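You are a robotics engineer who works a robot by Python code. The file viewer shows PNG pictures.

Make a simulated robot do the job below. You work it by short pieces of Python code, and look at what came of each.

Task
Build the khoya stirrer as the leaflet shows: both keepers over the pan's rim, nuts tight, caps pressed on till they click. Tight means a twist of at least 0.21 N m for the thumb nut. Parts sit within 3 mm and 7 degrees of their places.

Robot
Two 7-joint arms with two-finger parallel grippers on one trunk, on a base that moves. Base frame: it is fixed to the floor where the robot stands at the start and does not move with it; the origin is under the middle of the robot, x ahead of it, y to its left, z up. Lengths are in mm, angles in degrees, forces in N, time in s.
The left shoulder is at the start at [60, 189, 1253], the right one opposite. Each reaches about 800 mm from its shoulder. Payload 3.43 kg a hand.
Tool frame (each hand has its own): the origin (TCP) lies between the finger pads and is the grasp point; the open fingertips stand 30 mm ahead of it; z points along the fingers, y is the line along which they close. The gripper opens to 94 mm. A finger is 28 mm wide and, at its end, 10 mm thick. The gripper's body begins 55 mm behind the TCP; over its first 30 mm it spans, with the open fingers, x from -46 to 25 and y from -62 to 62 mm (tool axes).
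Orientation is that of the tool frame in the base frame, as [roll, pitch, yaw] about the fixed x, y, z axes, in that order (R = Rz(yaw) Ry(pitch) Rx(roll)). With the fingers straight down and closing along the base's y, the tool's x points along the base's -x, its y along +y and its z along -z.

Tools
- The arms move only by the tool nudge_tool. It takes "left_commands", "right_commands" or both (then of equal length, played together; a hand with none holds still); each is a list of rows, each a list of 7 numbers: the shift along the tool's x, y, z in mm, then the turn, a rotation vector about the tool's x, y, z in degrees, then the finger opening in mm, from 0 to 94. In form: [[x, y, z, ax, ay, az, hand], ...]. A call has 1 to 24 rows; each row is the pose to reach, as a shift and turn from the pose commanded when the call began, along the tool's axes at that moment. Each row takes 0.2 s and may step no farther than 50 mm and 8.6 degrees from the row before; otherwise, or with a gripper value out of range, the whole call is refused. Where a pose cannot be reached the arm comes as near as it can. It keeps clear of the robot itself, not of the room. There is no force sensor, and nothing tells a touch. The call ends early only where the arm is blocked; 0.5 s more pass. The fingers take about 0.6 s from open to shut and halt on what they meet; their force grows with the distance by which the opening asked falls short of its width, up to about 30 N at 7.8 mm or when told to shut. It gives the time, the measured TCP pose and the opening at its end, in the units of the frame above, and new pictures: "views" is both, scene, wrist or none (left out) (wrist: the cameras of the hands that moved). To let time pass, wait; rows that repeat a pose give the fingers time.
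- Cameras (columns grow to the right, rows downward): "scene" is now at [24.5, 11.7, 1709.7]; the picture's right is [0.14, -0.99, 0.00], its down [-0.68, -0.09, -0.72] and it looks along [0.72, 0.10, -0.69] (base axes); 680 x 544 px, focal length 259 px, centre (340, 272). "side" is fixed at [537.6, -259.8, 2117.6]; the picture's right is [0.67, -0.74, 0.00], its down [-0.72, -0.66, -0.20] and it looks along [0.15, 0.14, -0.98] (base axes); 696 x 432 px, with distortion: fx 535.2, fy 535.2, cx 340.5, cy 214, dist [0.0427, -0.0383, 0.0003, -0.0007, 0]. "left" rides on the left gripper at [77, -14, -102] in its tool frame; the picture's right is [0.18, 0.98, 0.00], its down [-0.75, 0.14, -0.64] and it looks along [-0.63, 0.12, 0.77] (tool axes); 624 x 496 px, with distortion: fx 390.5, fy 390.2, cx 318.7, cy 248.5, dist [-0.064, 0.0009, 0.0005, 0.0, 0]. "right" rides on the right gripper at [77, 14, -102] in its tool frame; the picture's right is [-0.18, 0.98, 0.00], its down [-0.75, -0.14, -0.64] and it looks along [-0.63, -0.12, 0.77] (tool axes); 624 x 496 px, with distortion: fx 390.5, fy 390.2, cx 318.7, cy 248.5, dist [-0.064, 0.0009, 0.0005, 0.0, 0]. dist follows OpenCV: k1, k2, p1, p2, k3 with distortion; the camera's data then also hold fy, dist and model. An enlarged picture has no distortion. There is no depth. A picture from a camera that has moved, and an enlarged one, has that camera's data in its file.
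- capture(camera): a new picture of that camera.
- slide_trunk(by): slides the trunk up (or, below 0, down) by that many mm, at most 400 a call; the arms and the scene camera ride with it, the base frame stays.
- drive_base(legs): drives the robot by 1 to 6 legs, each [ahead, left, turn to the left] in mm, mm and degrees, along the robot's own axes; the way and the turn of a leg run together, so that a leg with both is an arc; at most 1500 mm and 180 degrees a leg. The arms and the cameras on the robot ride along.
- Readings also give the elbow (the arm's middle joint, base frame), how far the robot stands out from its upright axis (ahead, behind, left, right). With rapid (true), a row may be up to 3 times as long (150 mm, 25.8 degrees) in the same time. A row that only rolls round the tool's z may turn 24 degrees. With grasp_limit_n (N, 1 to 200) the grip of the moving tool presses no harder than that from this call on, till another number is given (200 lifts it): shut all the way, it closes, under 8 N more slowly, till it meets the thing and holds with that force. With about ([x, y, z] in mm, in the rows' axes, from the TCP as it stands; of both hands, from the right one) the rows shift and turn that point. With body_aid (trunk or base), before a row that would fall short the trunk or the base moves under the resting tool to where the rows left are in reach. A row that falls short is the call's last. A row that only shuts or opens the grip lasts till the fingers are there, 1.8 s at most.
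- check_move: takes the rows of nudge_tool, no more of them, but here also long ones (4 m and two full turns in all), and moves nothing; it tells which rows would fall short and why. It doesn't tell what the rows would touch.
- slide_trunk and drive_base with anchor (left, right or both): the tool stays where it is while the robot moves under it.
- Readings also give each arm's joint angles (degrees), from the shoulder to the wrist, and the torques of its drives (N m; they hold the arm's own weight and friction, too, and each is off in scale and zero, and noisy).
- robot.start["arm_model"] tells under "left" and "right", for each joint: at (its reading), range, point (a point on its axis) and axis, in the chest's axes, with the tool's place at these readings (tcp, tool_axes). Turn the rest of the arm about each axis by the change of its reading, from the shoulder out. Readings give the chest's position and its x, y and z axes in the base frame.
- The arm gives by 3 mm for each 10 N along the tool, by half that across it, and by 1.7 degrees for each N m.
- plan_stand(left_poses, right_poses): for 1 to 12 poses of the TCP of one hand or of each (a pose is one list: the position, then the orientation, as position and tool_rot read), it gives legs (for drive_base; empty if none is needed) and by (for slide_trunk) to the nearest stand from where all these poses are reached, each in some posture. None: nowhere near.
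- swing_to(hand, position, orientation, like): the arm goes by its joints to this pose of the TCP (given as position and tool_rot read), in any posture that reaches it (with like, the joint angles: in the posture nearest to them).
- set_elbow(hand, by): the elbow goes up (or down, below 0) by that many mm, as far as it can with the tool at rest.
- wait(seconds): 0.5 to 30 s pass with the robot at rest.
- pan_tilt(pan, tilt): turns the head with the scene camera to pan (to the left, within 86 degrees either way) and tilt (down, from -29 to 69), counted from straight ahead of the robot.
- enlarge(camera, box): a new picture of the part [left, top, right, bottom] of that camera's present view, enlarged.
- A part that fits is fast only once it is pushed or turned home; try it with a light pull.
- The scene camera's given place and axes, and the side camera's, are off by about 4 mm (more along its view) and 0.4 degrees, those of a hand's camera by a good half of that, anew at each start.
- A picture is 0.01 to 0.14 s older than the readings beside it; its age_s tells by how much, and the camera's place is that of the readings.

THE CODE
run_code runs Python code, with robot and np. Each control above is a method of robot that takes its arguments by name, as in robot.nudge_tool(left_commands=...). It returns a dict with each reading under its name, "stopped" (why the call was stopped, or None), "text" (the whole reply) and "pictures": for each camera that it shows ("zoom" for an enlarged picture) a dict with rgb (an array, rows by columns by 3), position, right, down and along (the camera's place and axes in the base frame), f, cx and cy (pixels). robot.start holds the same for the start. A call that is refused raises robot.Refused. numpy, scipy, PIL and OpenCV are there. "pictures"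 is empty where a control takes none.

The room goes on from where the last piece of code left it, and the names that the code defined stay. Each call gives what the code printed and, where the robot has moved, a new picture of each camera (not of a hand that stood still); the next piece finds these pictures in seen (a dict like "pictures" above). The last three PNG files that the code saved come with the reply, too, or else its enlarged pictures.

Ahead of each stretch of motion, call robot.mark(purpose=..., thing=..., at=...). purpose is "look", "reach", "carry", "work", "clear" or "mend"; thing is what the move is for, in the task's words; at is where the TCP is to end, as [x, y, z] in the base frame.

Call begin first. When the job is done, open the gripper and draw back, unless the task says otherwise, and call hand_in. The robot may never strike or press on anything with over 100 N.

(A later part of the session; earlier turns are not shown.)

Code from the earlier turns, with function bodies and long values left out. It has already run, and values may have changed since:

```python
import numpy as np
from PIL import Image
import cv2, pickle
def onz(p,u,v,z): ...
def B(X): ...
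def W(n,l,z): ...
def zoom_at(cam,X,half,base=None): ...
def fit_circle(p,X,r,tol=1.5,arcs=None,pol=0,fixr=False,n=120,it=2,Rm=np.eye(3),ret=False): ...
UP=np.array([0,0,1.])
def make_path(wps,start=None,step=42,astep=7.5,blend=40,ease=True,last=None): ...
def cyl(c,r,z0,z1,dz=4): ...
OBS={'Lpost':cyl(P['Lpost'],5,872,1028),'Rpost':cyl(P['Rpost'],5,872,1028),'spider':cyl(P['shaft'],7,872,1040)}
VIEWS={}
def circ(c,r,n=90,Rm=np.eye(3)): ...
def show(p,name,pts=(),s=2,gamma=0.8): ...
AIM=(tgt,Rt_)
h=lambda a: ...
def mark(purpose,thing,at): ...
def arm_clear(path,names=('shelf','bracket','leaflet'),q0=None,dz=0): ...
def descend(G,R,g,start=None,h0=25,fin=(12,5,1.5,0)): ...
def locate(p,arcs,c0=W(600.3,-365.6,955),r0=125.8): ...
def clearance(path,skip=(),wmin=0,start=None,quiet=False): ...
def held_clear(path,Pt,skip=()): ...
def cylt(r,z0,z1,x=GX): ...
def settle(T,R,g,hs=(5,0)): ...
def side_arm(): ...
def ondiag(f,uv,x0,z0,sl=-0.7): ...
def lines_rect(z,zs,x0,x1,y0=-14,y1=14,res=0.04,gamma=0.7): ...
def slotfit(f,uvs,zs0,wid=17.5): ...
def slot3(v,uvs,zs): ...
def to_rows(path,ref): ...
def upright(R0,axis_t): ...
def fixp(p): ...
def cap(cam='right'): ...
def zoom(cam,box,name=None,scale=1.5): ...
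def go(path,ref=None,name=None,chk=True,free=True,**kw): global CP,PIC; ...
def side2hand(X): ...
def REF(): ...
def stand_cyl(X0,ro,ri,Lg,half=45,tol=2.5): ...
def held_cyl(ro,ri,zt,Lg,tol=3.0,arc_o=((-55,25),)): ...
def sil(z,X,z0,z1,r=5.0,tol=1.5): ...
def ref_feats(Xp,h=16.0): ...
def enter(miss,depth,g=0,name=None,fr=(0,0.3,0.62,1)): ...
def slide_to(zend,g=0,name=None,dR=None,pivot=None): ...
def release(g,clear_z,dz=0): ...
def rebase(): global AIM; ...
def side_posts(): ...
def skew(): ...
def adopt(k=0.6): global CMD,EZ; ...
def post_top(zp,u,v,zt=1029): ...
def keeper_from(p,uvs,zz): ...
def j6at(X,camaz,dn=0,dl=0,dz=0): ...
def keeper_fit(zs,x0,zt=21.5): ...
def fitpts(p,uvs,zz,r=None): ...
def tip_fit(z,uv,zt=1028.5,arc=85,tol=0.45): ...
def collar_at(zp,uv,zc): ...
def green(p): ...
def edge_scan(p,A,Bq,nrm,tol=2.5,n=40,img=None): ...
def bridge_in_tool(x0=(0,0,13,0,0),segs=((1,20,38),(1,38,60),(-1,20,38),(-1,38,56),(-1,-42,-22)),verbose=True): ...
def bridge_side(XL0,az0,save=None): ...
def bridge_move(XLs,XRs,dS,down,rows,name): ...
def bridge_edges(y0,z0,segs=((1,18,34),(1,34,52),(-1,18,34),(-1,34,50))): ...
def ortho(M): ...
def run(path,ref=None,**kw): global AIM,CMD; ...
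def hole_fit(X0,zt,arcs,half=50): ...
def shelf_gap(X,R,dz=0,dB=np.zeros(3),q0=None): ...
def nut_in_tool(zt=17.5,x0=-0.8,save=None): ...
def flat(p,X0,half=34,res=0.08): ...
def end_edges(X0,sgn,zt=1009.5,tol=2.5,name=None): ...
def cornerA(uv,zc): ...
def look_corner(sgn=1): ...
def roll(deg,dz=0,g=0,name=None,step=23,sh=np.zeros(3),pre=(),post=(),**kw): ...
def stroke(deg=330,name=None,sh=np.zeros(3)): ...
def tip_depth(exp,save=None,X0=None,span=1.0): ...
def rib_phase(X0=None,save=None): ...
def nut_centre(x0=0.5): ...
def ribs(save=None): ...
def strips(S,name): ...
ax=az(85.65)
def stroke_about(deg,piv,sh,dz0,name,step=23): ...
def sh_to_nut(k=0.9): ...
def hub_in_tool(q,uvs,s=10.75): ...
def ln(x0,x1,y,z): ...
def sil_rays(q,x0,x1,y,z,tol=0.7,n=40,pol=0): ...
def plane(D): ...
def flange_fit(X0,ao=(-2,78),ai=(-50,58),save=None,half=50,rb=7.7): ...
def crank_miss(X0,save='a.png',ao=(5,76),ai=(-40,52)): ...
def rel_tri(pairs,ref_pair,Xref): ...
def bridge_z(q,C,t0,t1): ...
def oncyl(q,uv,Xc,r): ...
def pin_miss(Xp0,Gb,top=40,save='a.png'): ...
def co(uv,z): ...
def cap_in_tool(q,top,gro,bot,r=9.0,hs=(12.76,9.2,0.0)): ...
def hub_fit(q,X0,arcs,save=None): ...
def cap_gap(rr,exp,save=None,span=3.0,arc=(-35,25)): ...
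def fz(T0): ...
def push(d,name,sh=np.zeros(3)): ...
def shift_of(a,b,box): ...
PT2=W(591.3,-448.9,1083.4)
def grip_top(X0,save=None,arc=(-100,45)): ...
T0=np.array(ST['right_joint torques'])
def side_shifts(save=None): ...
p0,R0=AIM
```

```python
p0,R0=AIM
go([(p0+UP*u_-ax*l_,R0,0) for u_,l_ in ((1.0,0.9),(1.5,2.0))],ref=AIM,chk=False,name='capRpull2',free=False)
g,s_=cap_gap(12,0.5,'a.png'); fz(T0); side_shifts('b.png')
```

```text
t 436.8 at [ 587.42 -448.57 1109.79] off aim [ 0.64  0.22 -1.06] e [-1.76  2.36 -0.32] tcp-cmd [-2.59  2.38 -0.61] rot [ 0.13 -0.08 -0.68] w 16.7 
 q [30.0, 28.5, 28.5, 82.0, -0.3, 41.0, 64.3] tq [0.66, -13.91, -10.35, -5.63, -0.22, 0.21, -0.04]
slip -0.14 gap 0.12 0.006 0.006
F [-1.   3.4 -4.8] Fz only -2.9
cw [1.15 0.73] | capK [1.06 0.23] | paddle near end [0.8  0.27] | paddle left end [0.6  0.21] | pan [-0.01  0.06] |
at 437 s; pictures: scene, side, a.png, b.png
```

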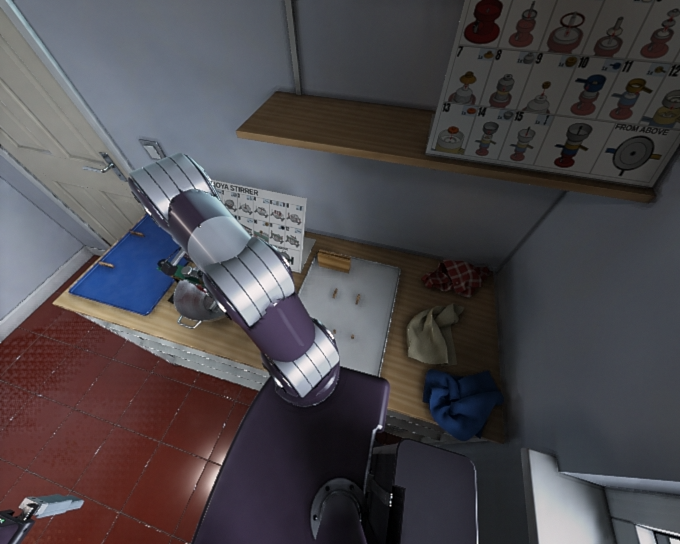

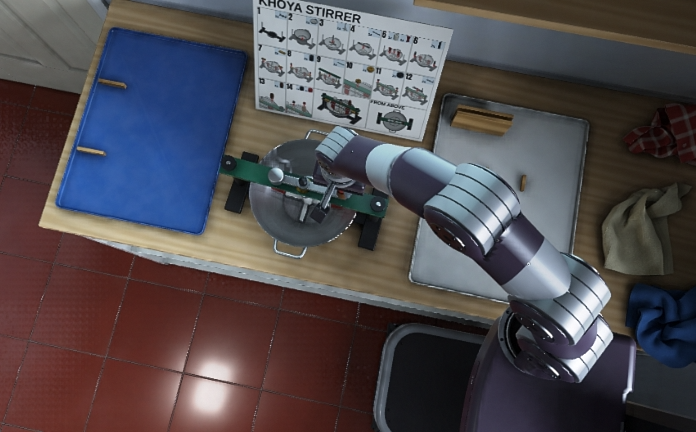

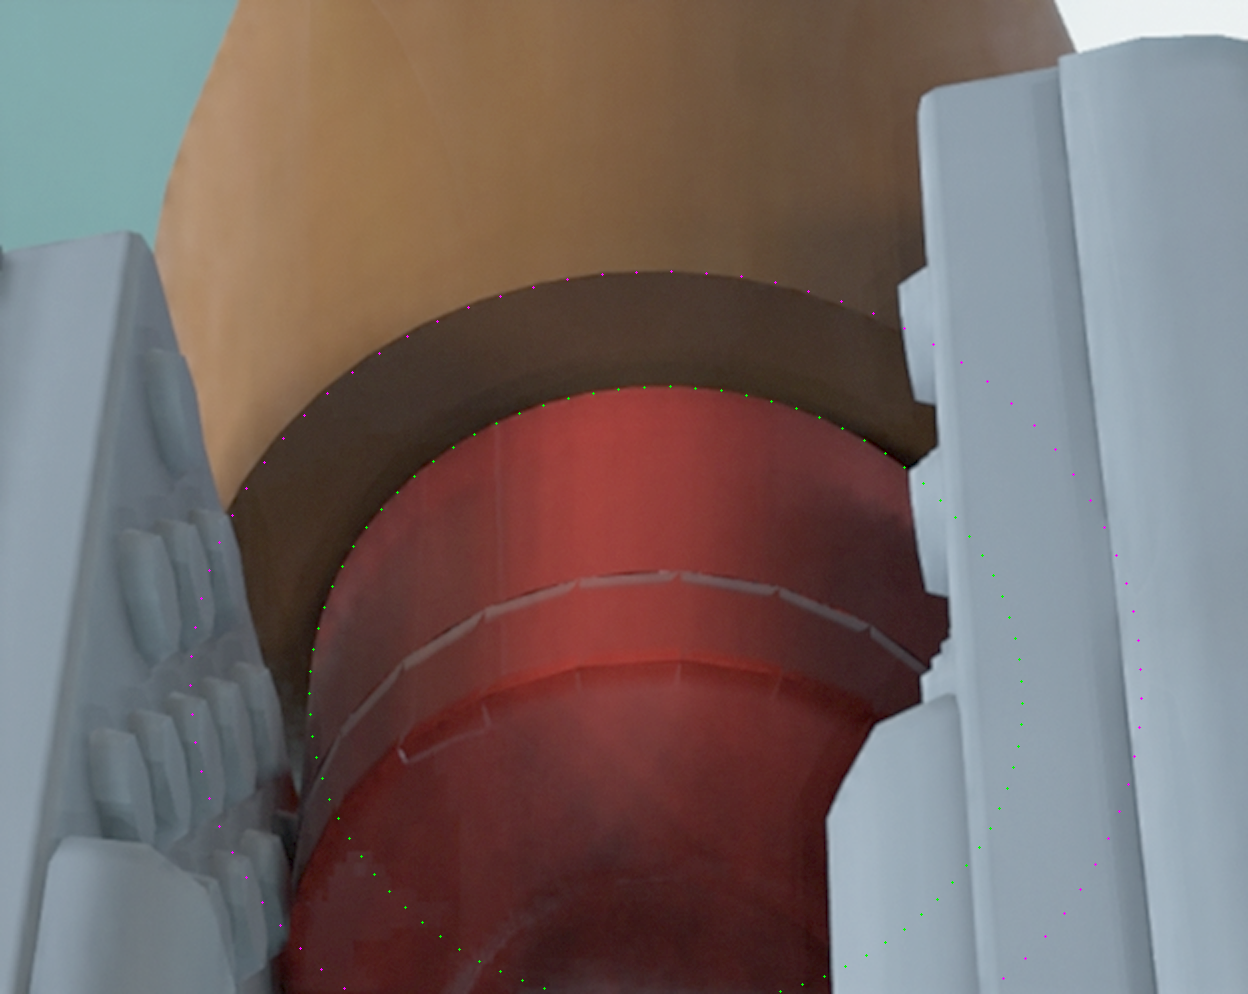

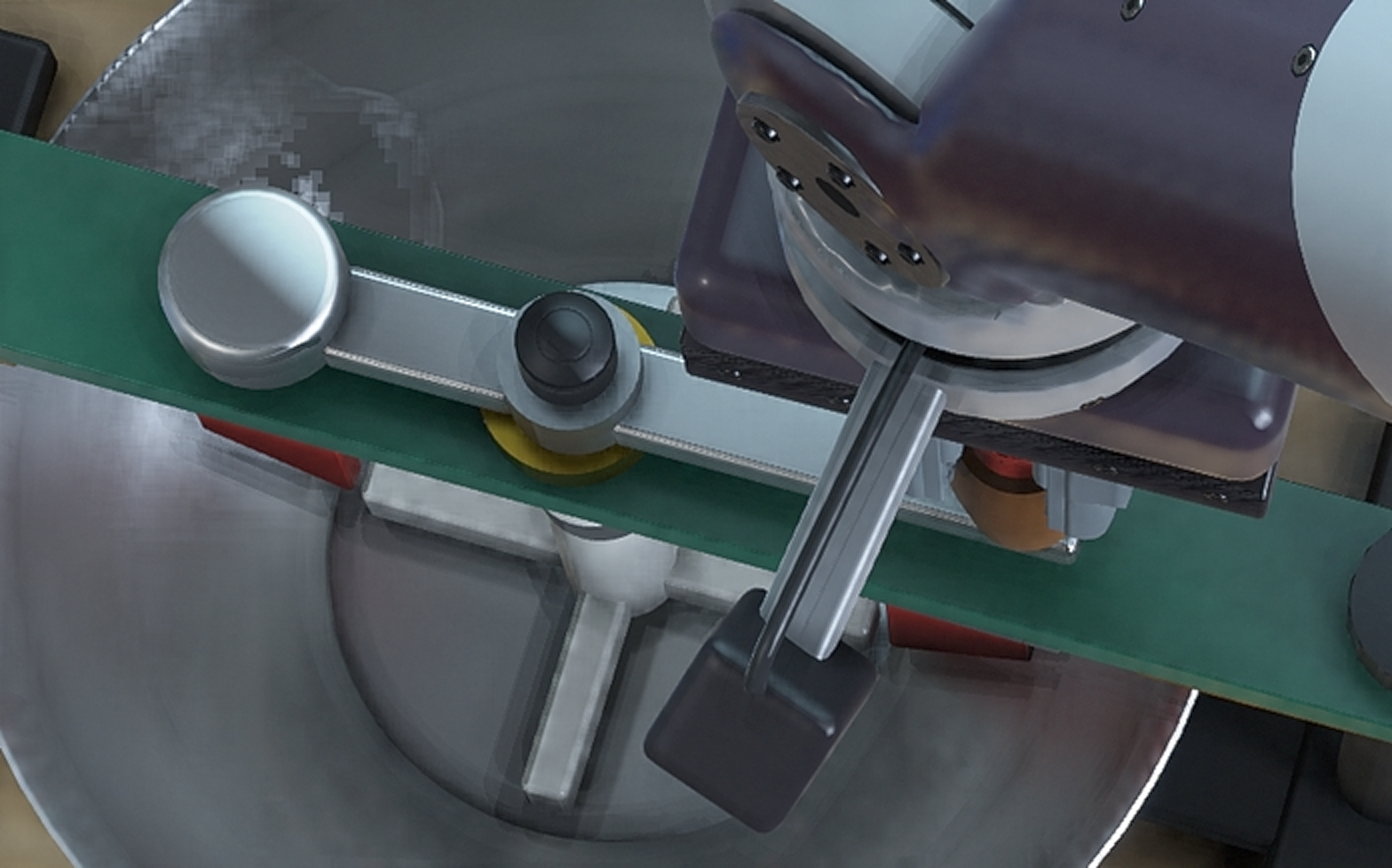

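```python
p0,R0=AIM
go([(p0+UP*u_+ax*l_,R0,0) for u_,l_ in ((-0.3,1.2),(-1.6,1.6),(-3.2,1.6))],ref=AIM,chk=False,name='capRset',free=False)
g,s_=cap_gap(12,0.5,None); fz(T0); side_shifts('b.png')
```

```text
t 437.8 at [ 588.3  -448.61 1109.8 ] off aim [ 1.39 -1.42  2.15] e [-1.    0.72  2.89] tcp-cmd [-2.41  0.14  2.19] rot [ 0.09 -0.09 -0.48] w 16.7 
 q [30.0, 28.9, 28.4, 81.6, -0.4, 41.0, 64.4] tq [0.25, -12.67, -9.9, -5.93, 0.01, -0.16, -0.1]
slip -0.18 gap 0.12 0.006 0.006
F [-1.6  0.3 -0.7] Fz only -1.1
cw [1.05 0.17] | capK [ 1.05 -0.03] | paddle near end [0.88 0.27] | paddle left end [0.61 0.24] | pan [-0.03  0.03] |
at 438 s; pictures: scene, side, b.png
```

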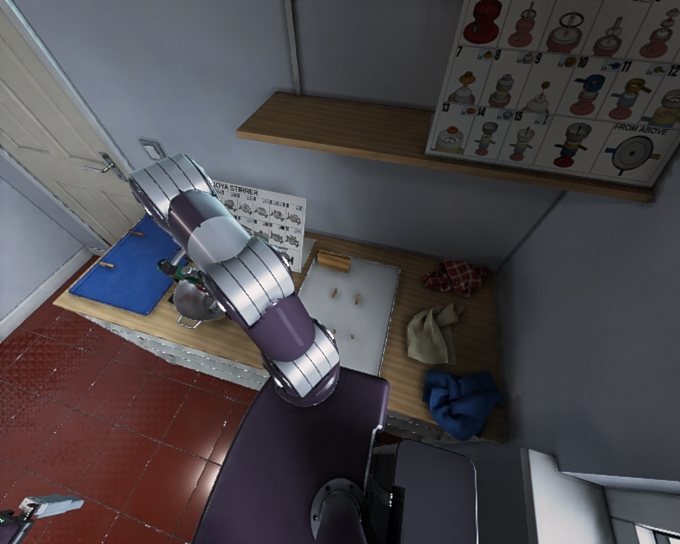

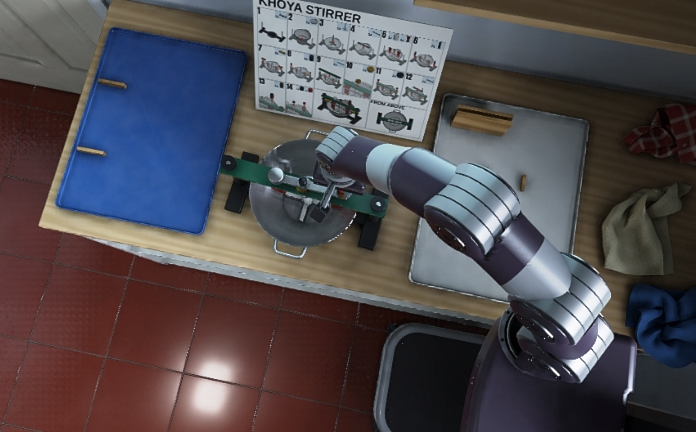

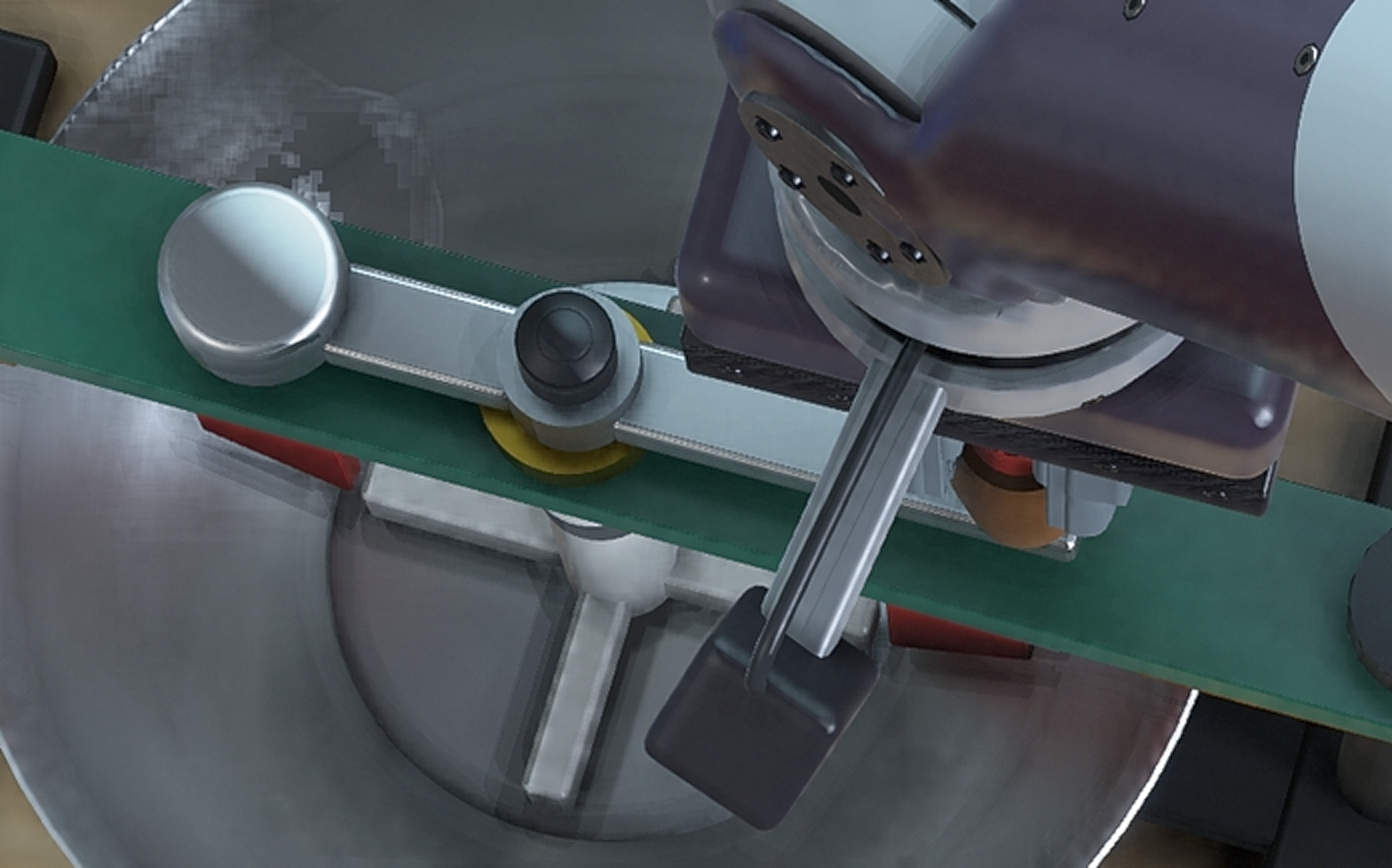

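```python
pd=cap('side')
zL=zoom_at('side',W(613,-198.5,1027),14,pd); zR=zoom_at('side',W(585.5,-528,1027),14,pd); zC=zoom_at('side',W(598,-364.5,1040),16,pd); zF=zoom_at('side',W(585,-364.5,875),34,pd)
im=np.vstack([np.hstack([show(zL,None,[],1),show(zR,None,[],1)]),np.hstack([show(zC,None,[],1),show(zF,None,[],1)])]); Image.fromarray(im).save('a.png'); show(zF,'b.png',[],2)
print(zL['rgb'].shape)
```

```text
(434, 696, 3)
at 438 s; pictures: a.png, b.png
```

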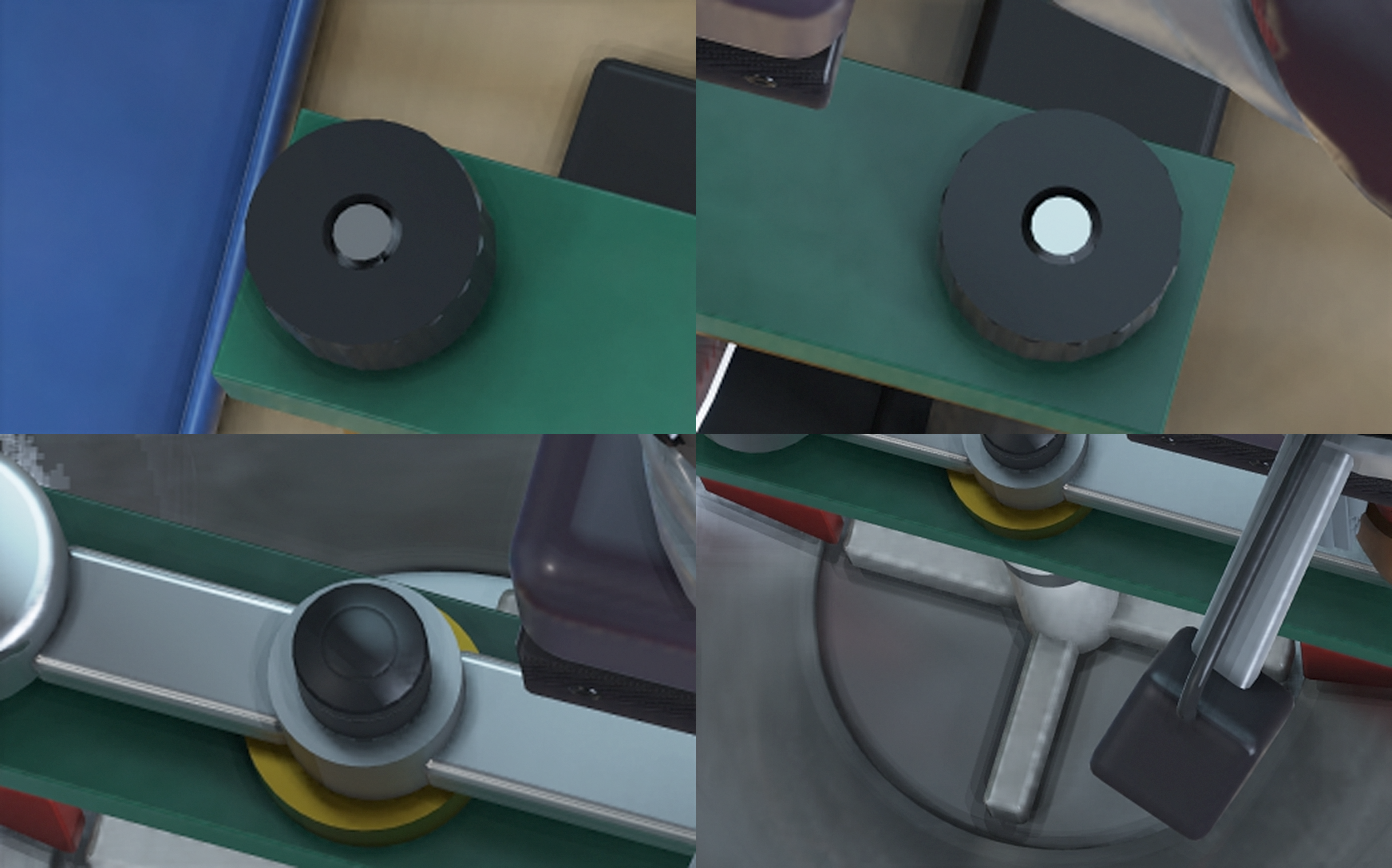

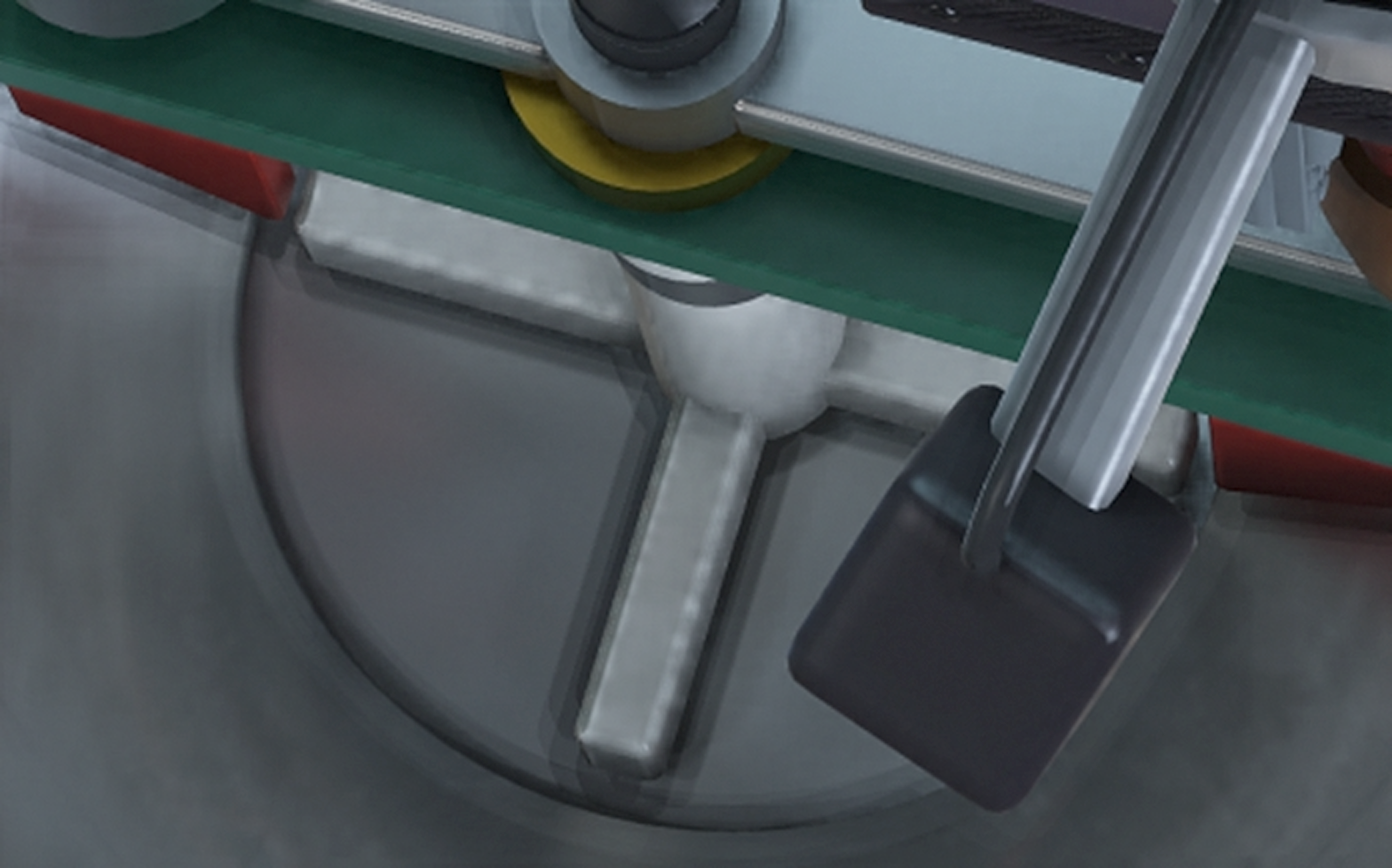

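```python
PL=onz(zL,362.5,232,1027.3); PR=onz(zR,1061.5-696,226,1027.3); print('posts',B(PL),B(PR),np.linalg.norm(PL-PR))
MID=(PL+PR)/2; axs=(PL-PR)/np.linalg.norm(PL-PR); nrs=np.cross(axs,UP)
def off(X): return np.array([(X-MID)@axs,(X-MID)@nrs]).round(2)
Xh_,r_,e=fit_circle(zC,onz(zC,366,673-434,1036.6),13,0.8,arcs=[(100,250)],it=3,fixr=True); print('hub',off(Xh_),e)
Xf_,r_,e=fit_circle(zC,np.r_[MID[:2],1018.5],17,1.5,arcs=[(120,230)],it=3,fixr=True); print('flange',off(Xf_),e)
print('capK',off(onz(zC,360,641-434,1052)))
for zz in (866,870,874):
    X_,r_,e_=fitpts(zF,[(250,230),(237,340),(250,470),(320,620),(430,730),(570,803),(730,830),(900,805)],zz); print('floor',zz,off(X_),round(r_,1),round(e_,2))
for zz in (880,884,888): print('paddle near arm top end',zz,off(onz(zF,*h((615,742)),zz)),'left end corner',off(onz(zF,*h((300,228)),zz)),'right',off(onz(zF,*h((1170,455)),zz)))
```

```text
posts [ 610.81 -201.52 1027.3 ] [ 584.49 -529.73 1027.3 ] 329.26104495732255
hub [-1.96 -0.82] 0.014004630961312436
flange [-1.14 -1.3 ] 0.02157927649783531
capK [-2.42 -0.63]
floor 866 [0.57 1.92] 60.0 0.22
floor 870 [0.07 1.08] 59.8 0.22
floor 874 [-0.43  0.24] 59.6 0.22
paddle near arm top end 880 [ -0.95 -51.74] left end corner [52.38 -2.66] right [-53.8   -1.22]
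paddle near arm top end 884 [ -1.45 -52.41] left end corner [51.71 -3.5 ] right [-54.13  -2.06]
paddle near arm top end 888 [ -1.95 -53.09] left end corner [51.03 -4.33] right [-54.47  -2.9 ]
at 438 s; pictures: none, as the robot has not moved
```

```python
p0,R0=AIM
go([(p0+UP*u_+ax*l_,R0,0) for u_,l_ in ((-0.3,0.9),(-0.9,1.6))],ref=AIM,chk=False,name='capRset2',free=False)
fz(T0); side_shifts(None)
def stand_offsets():
    zC=zoom_at('side',W(598,-364.5,1040),16,pd)
    Xh_,r_,e=fit_circle(zC,np.r_[(MID-axs*0.8-nrs*0.6)[:2],1036.6],13,1.6,arcs=[(100,250)],it=3,fixr=True); print('hub',off(Xh_),round(e,3))
    Xf_,r_,e=fit_circle(zC,np.r_[(MID-axs*0.8-nrs*1.0)[:2],1018.5],17,1.2,arcs=[(120,230)],it=3,fixr=True); print('flange',off(Xf_),round(e,3)); show(zC,'a.png',[circ(Xh_,13),circ(Xf_,17)],2)
stand_offsets()
```

```text
t 438.5 at [ 588.44 -445.72 1108.52] off aim [ 1.41 -0.13  1.77] e [-0.98  2.01  2.52] tcp-cmd [-2.76  1.25  3.39] rot [-0.06 -0.14 -0.54] w 16.7 
 q [29.8, 29.3, 28.3, 81.3, -0.3, 40.9, 64.6] tq [-0.24, -12.28, -9.43, -5.68, 0.16, -0.28, -0.11]
F [-0.5  0.   0.2] Fz only -0.0
cw [-0.67 -0.12] | capK [-0.44 -0.17] | paddle near end [-0.26  0.11] | paddle left end [-0.46  0.01] | pan [-0.04  0.04] | 
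hub [-0.3 -1.2] 0.023
flange [-1.12 -1.29] 0.021
at 439 s; pictures: scene, side, a.png
```

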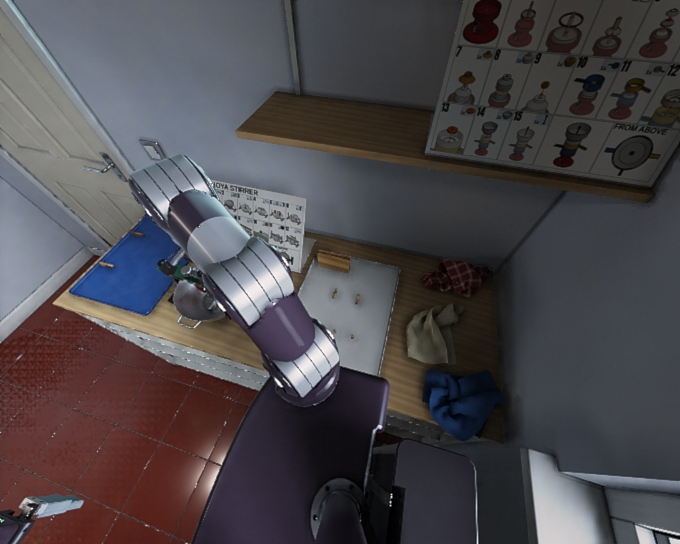

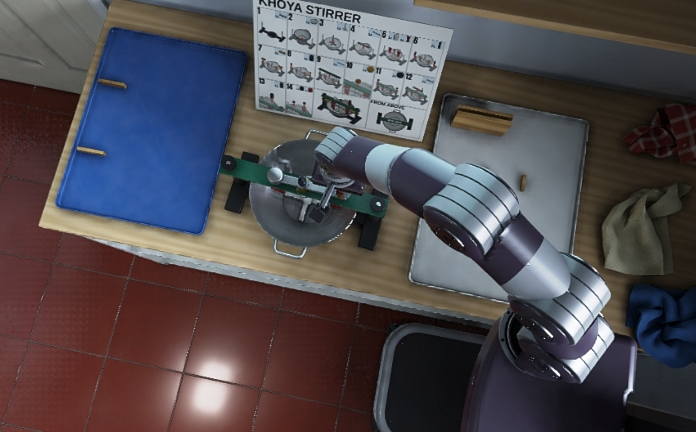

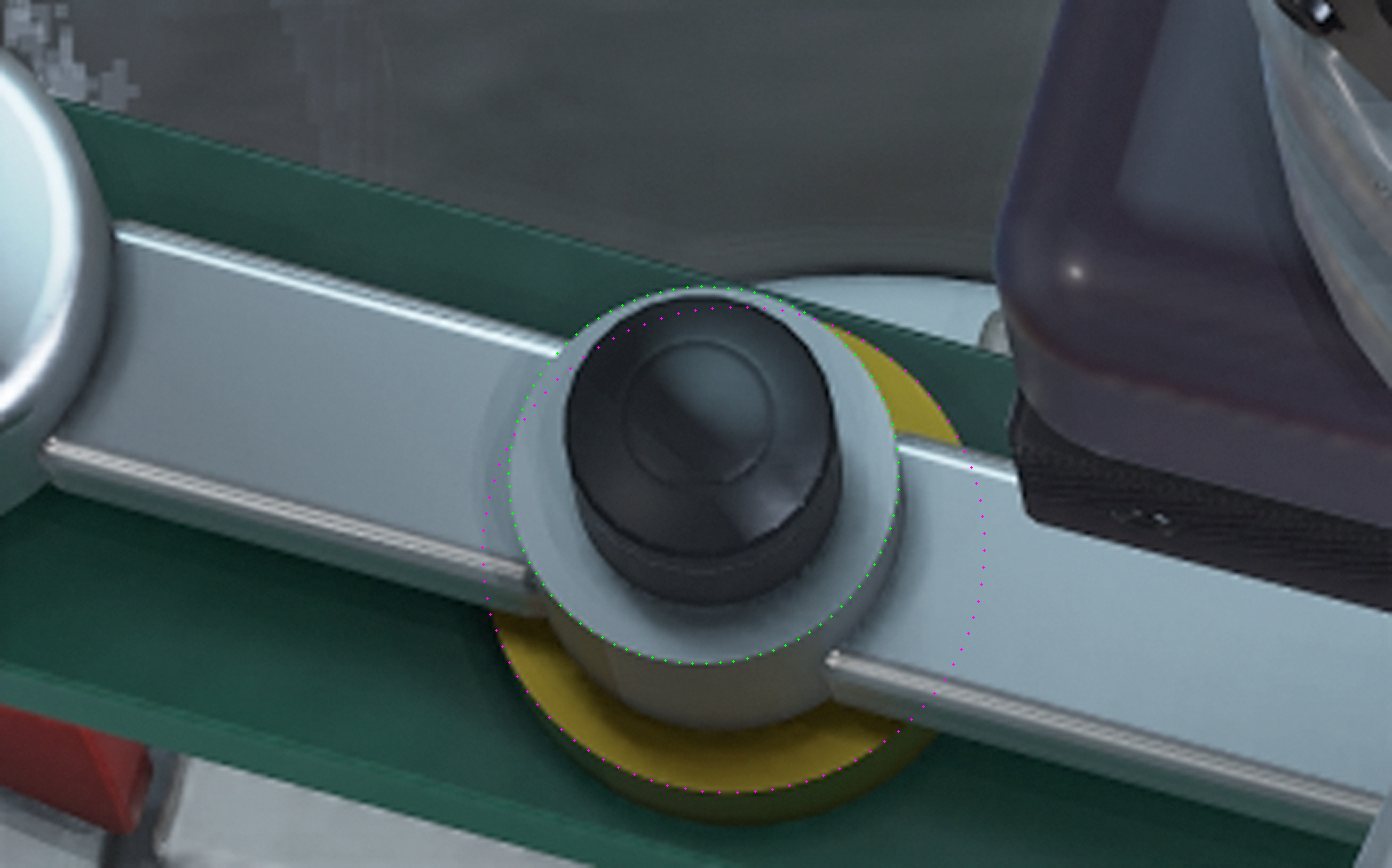

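```python
OBS['capRon']=cyl(np.r_[PT2[:2],0],9,1074,1091)
p0,R0=REF(); E=W(610,-760,1130)
pa=[(p0,R0,40),(p0+UP*10,R0,44)]
pa+=make_path([(p0+UP*52,R0,50),(W(600,-560,1160),R0,60),(E,R0,70)],start=pa[-1],blend=26)
clearance(pa[3:],start=pa[2]); arm_clear(pa)
mark('clear','red cap',E); go(pa,ref=REF(),name='end')
ps=cap('scene'); side_shifts('a.png')
z2=zoom_at('scene',W(598,-364,965),66,ps); show(z2,'b.png',[],2)
z3=zoom_at('scene',W(595,-406,1060),26,ps); show(z3,'c.png',[],2)
```

```text
hand {'capRon': (26.8, 'f1', 0)}
arm {'shelf': (153, 6), 'bracket': (187, 6), 'leaflet': (310, 0)} ik err 0.0 q end [ 75.  -5.  40. 121.  -0.  23.  20.] j6 23.0 45.0 j7 20.0 65.0
t 442.7 at [ 611.07 -760.14 1129.24] off aim [ 1.07 -0.14 -0.76] e [0.09 1.87 3.02] tcp-cmd [-2.02  0.05  1.02] rot [-0.11  0.17 -0.42] w 70.0 
 q [75.4, -4.9, 40.4, 121.0, 0.5, 23.5, 18.5] tq [-0.27, -5.53, -7.15, -4.17, -0.06, -0.05, -0.04]
cw [-1.24 -0.26] | capK [-0.97 -0.25] | paddle near end [-0.88  0.04] | paddle left end [-0.96 -0.11] | pan [-0.02 -0.02] |
at 443 s; pictures: scene, right, side, a.png, b.png, c.png
```

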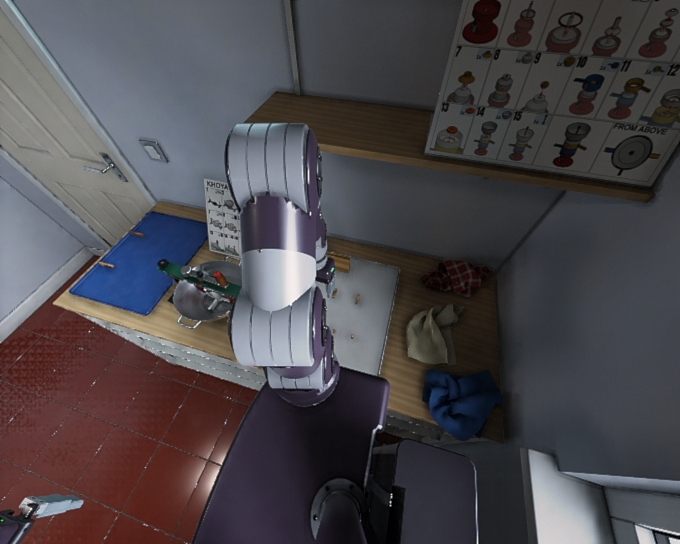

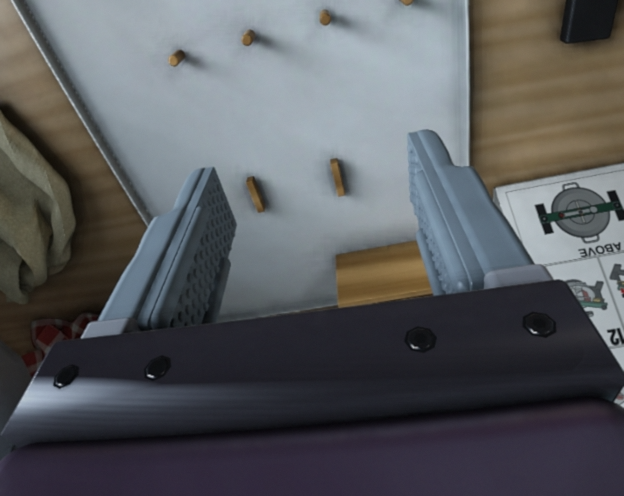

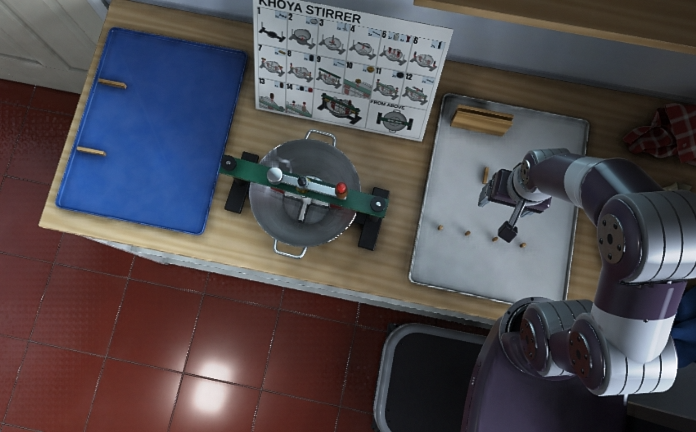

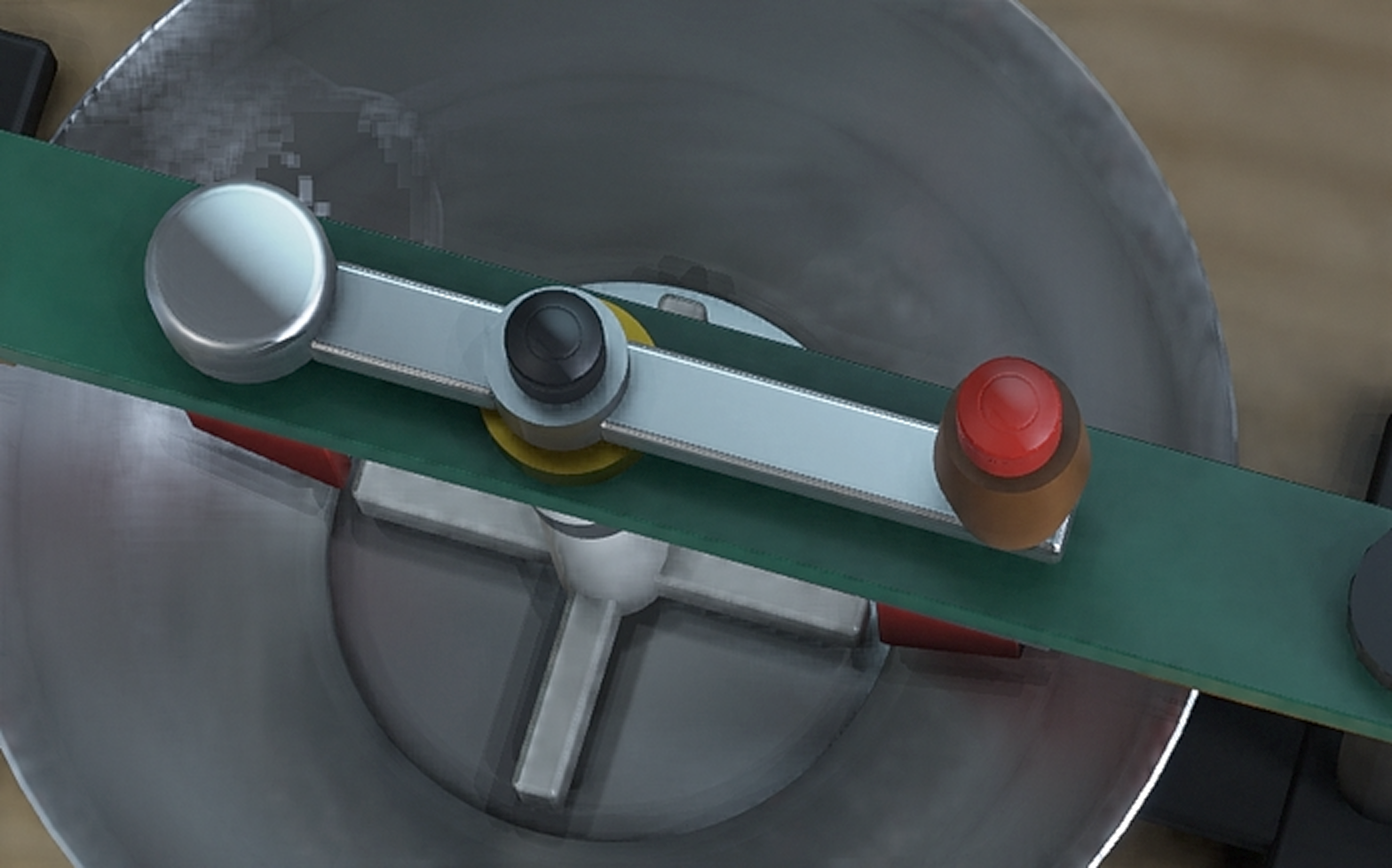

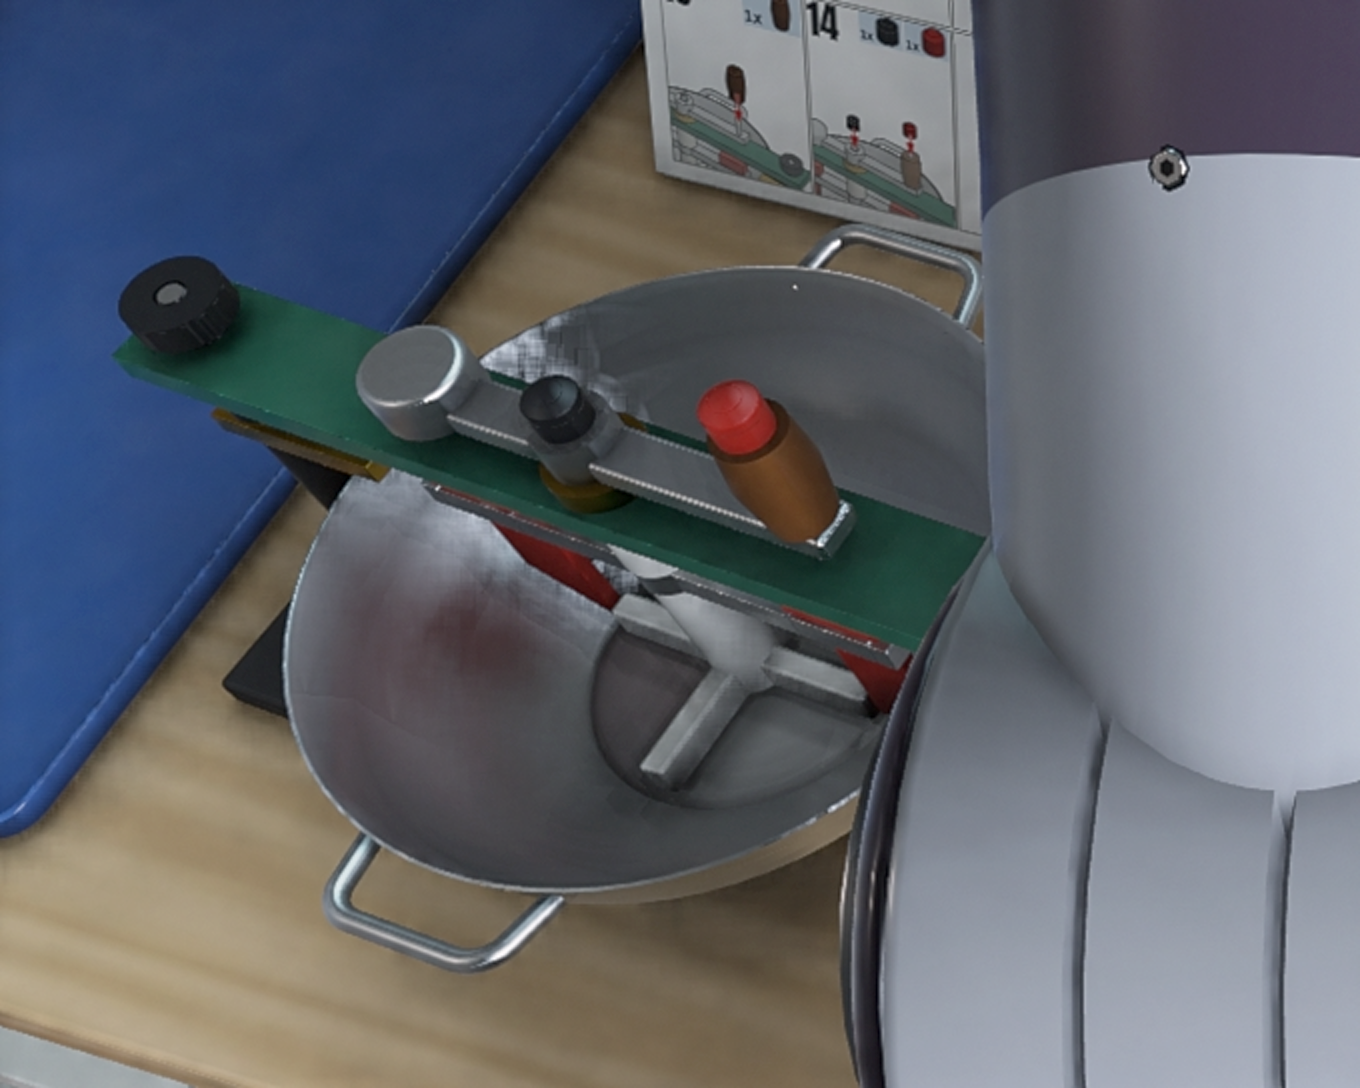

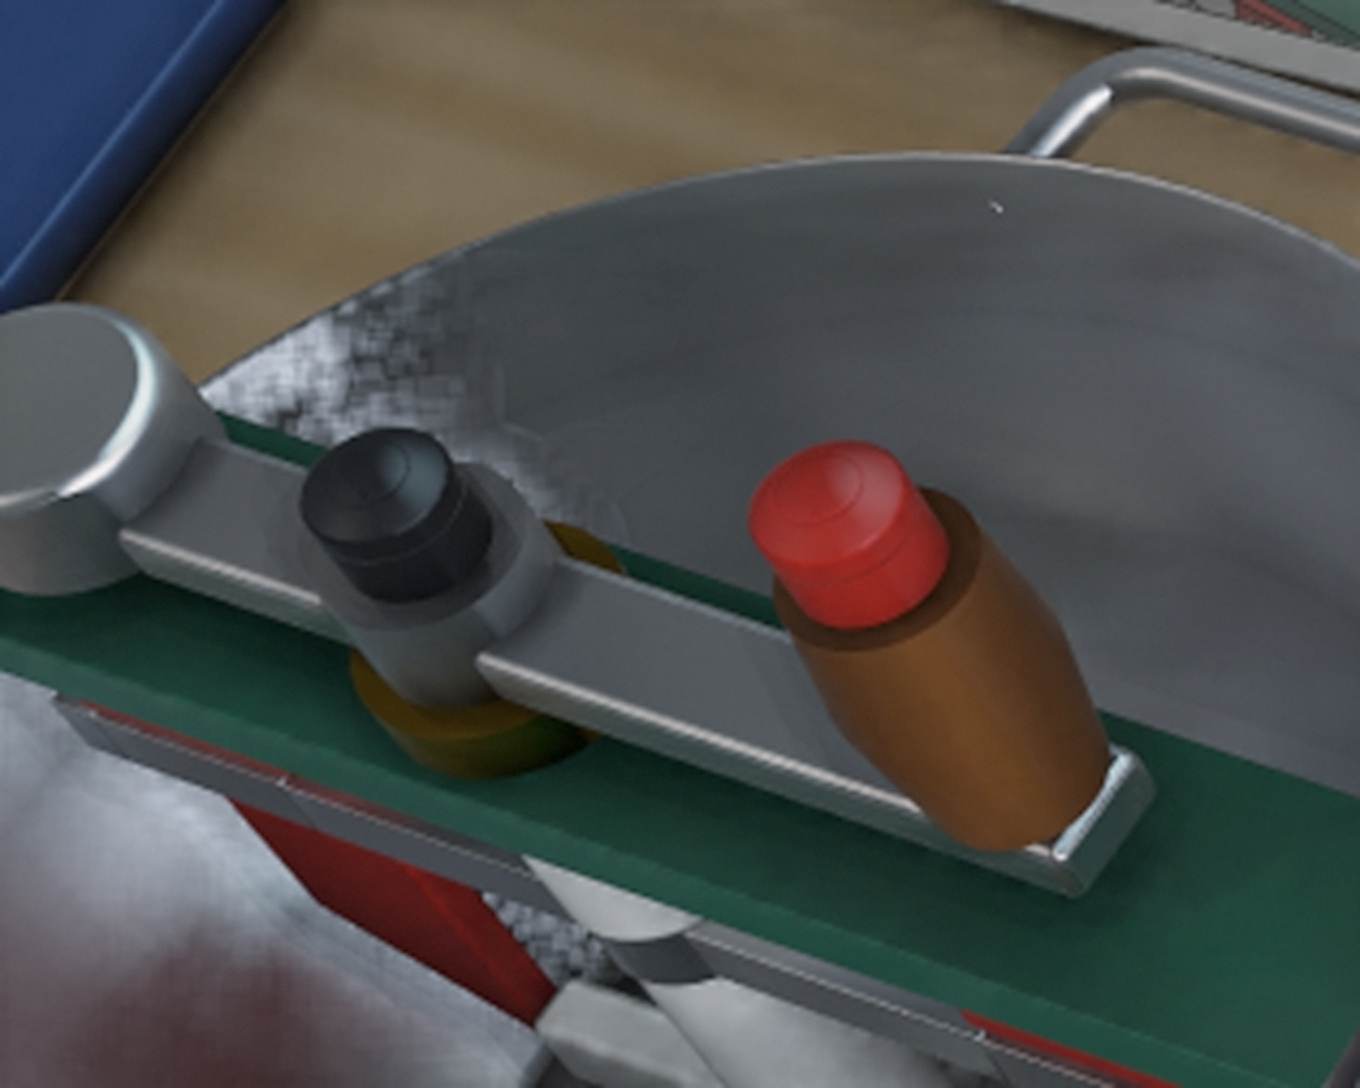

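```python
z1=zoom_at('side',W(594,-410,1045),40,pd); z2=z3
zk=zoom_at('scene',W(600,-225,985),20,ps); show(zk,'a.png',[],2,0.7)
p=VIEWS['capRset2']; im=p['rgb'][20:200,110:350]; im=cv2.resize(im,None,fx=5,fy=5,interpolation=cv2.INTER_CUBIC); Image.fromarray(((im/255.)**0.7*255).astype(np.uint8)).save('b.png')
show(z1,'c.png',[],2)
stand_offsets.__call__ if False else None
zC=zoom_at('side',W(598,-364.5,1040),16,pd)
Xh_,r_,e=fit_circle(zC,np.r_[(MID+axs*0.2-nrs*1.0)[:2],1036.6],13,1.2,arcs=[(100,250)],it=3,fixr=True); print('hub',off(Xh_),round(e,3))
```

```text
hub [ 0.22 -1.27] 0.023
at 443 s; pictures: a.png, b.png, c.png
```

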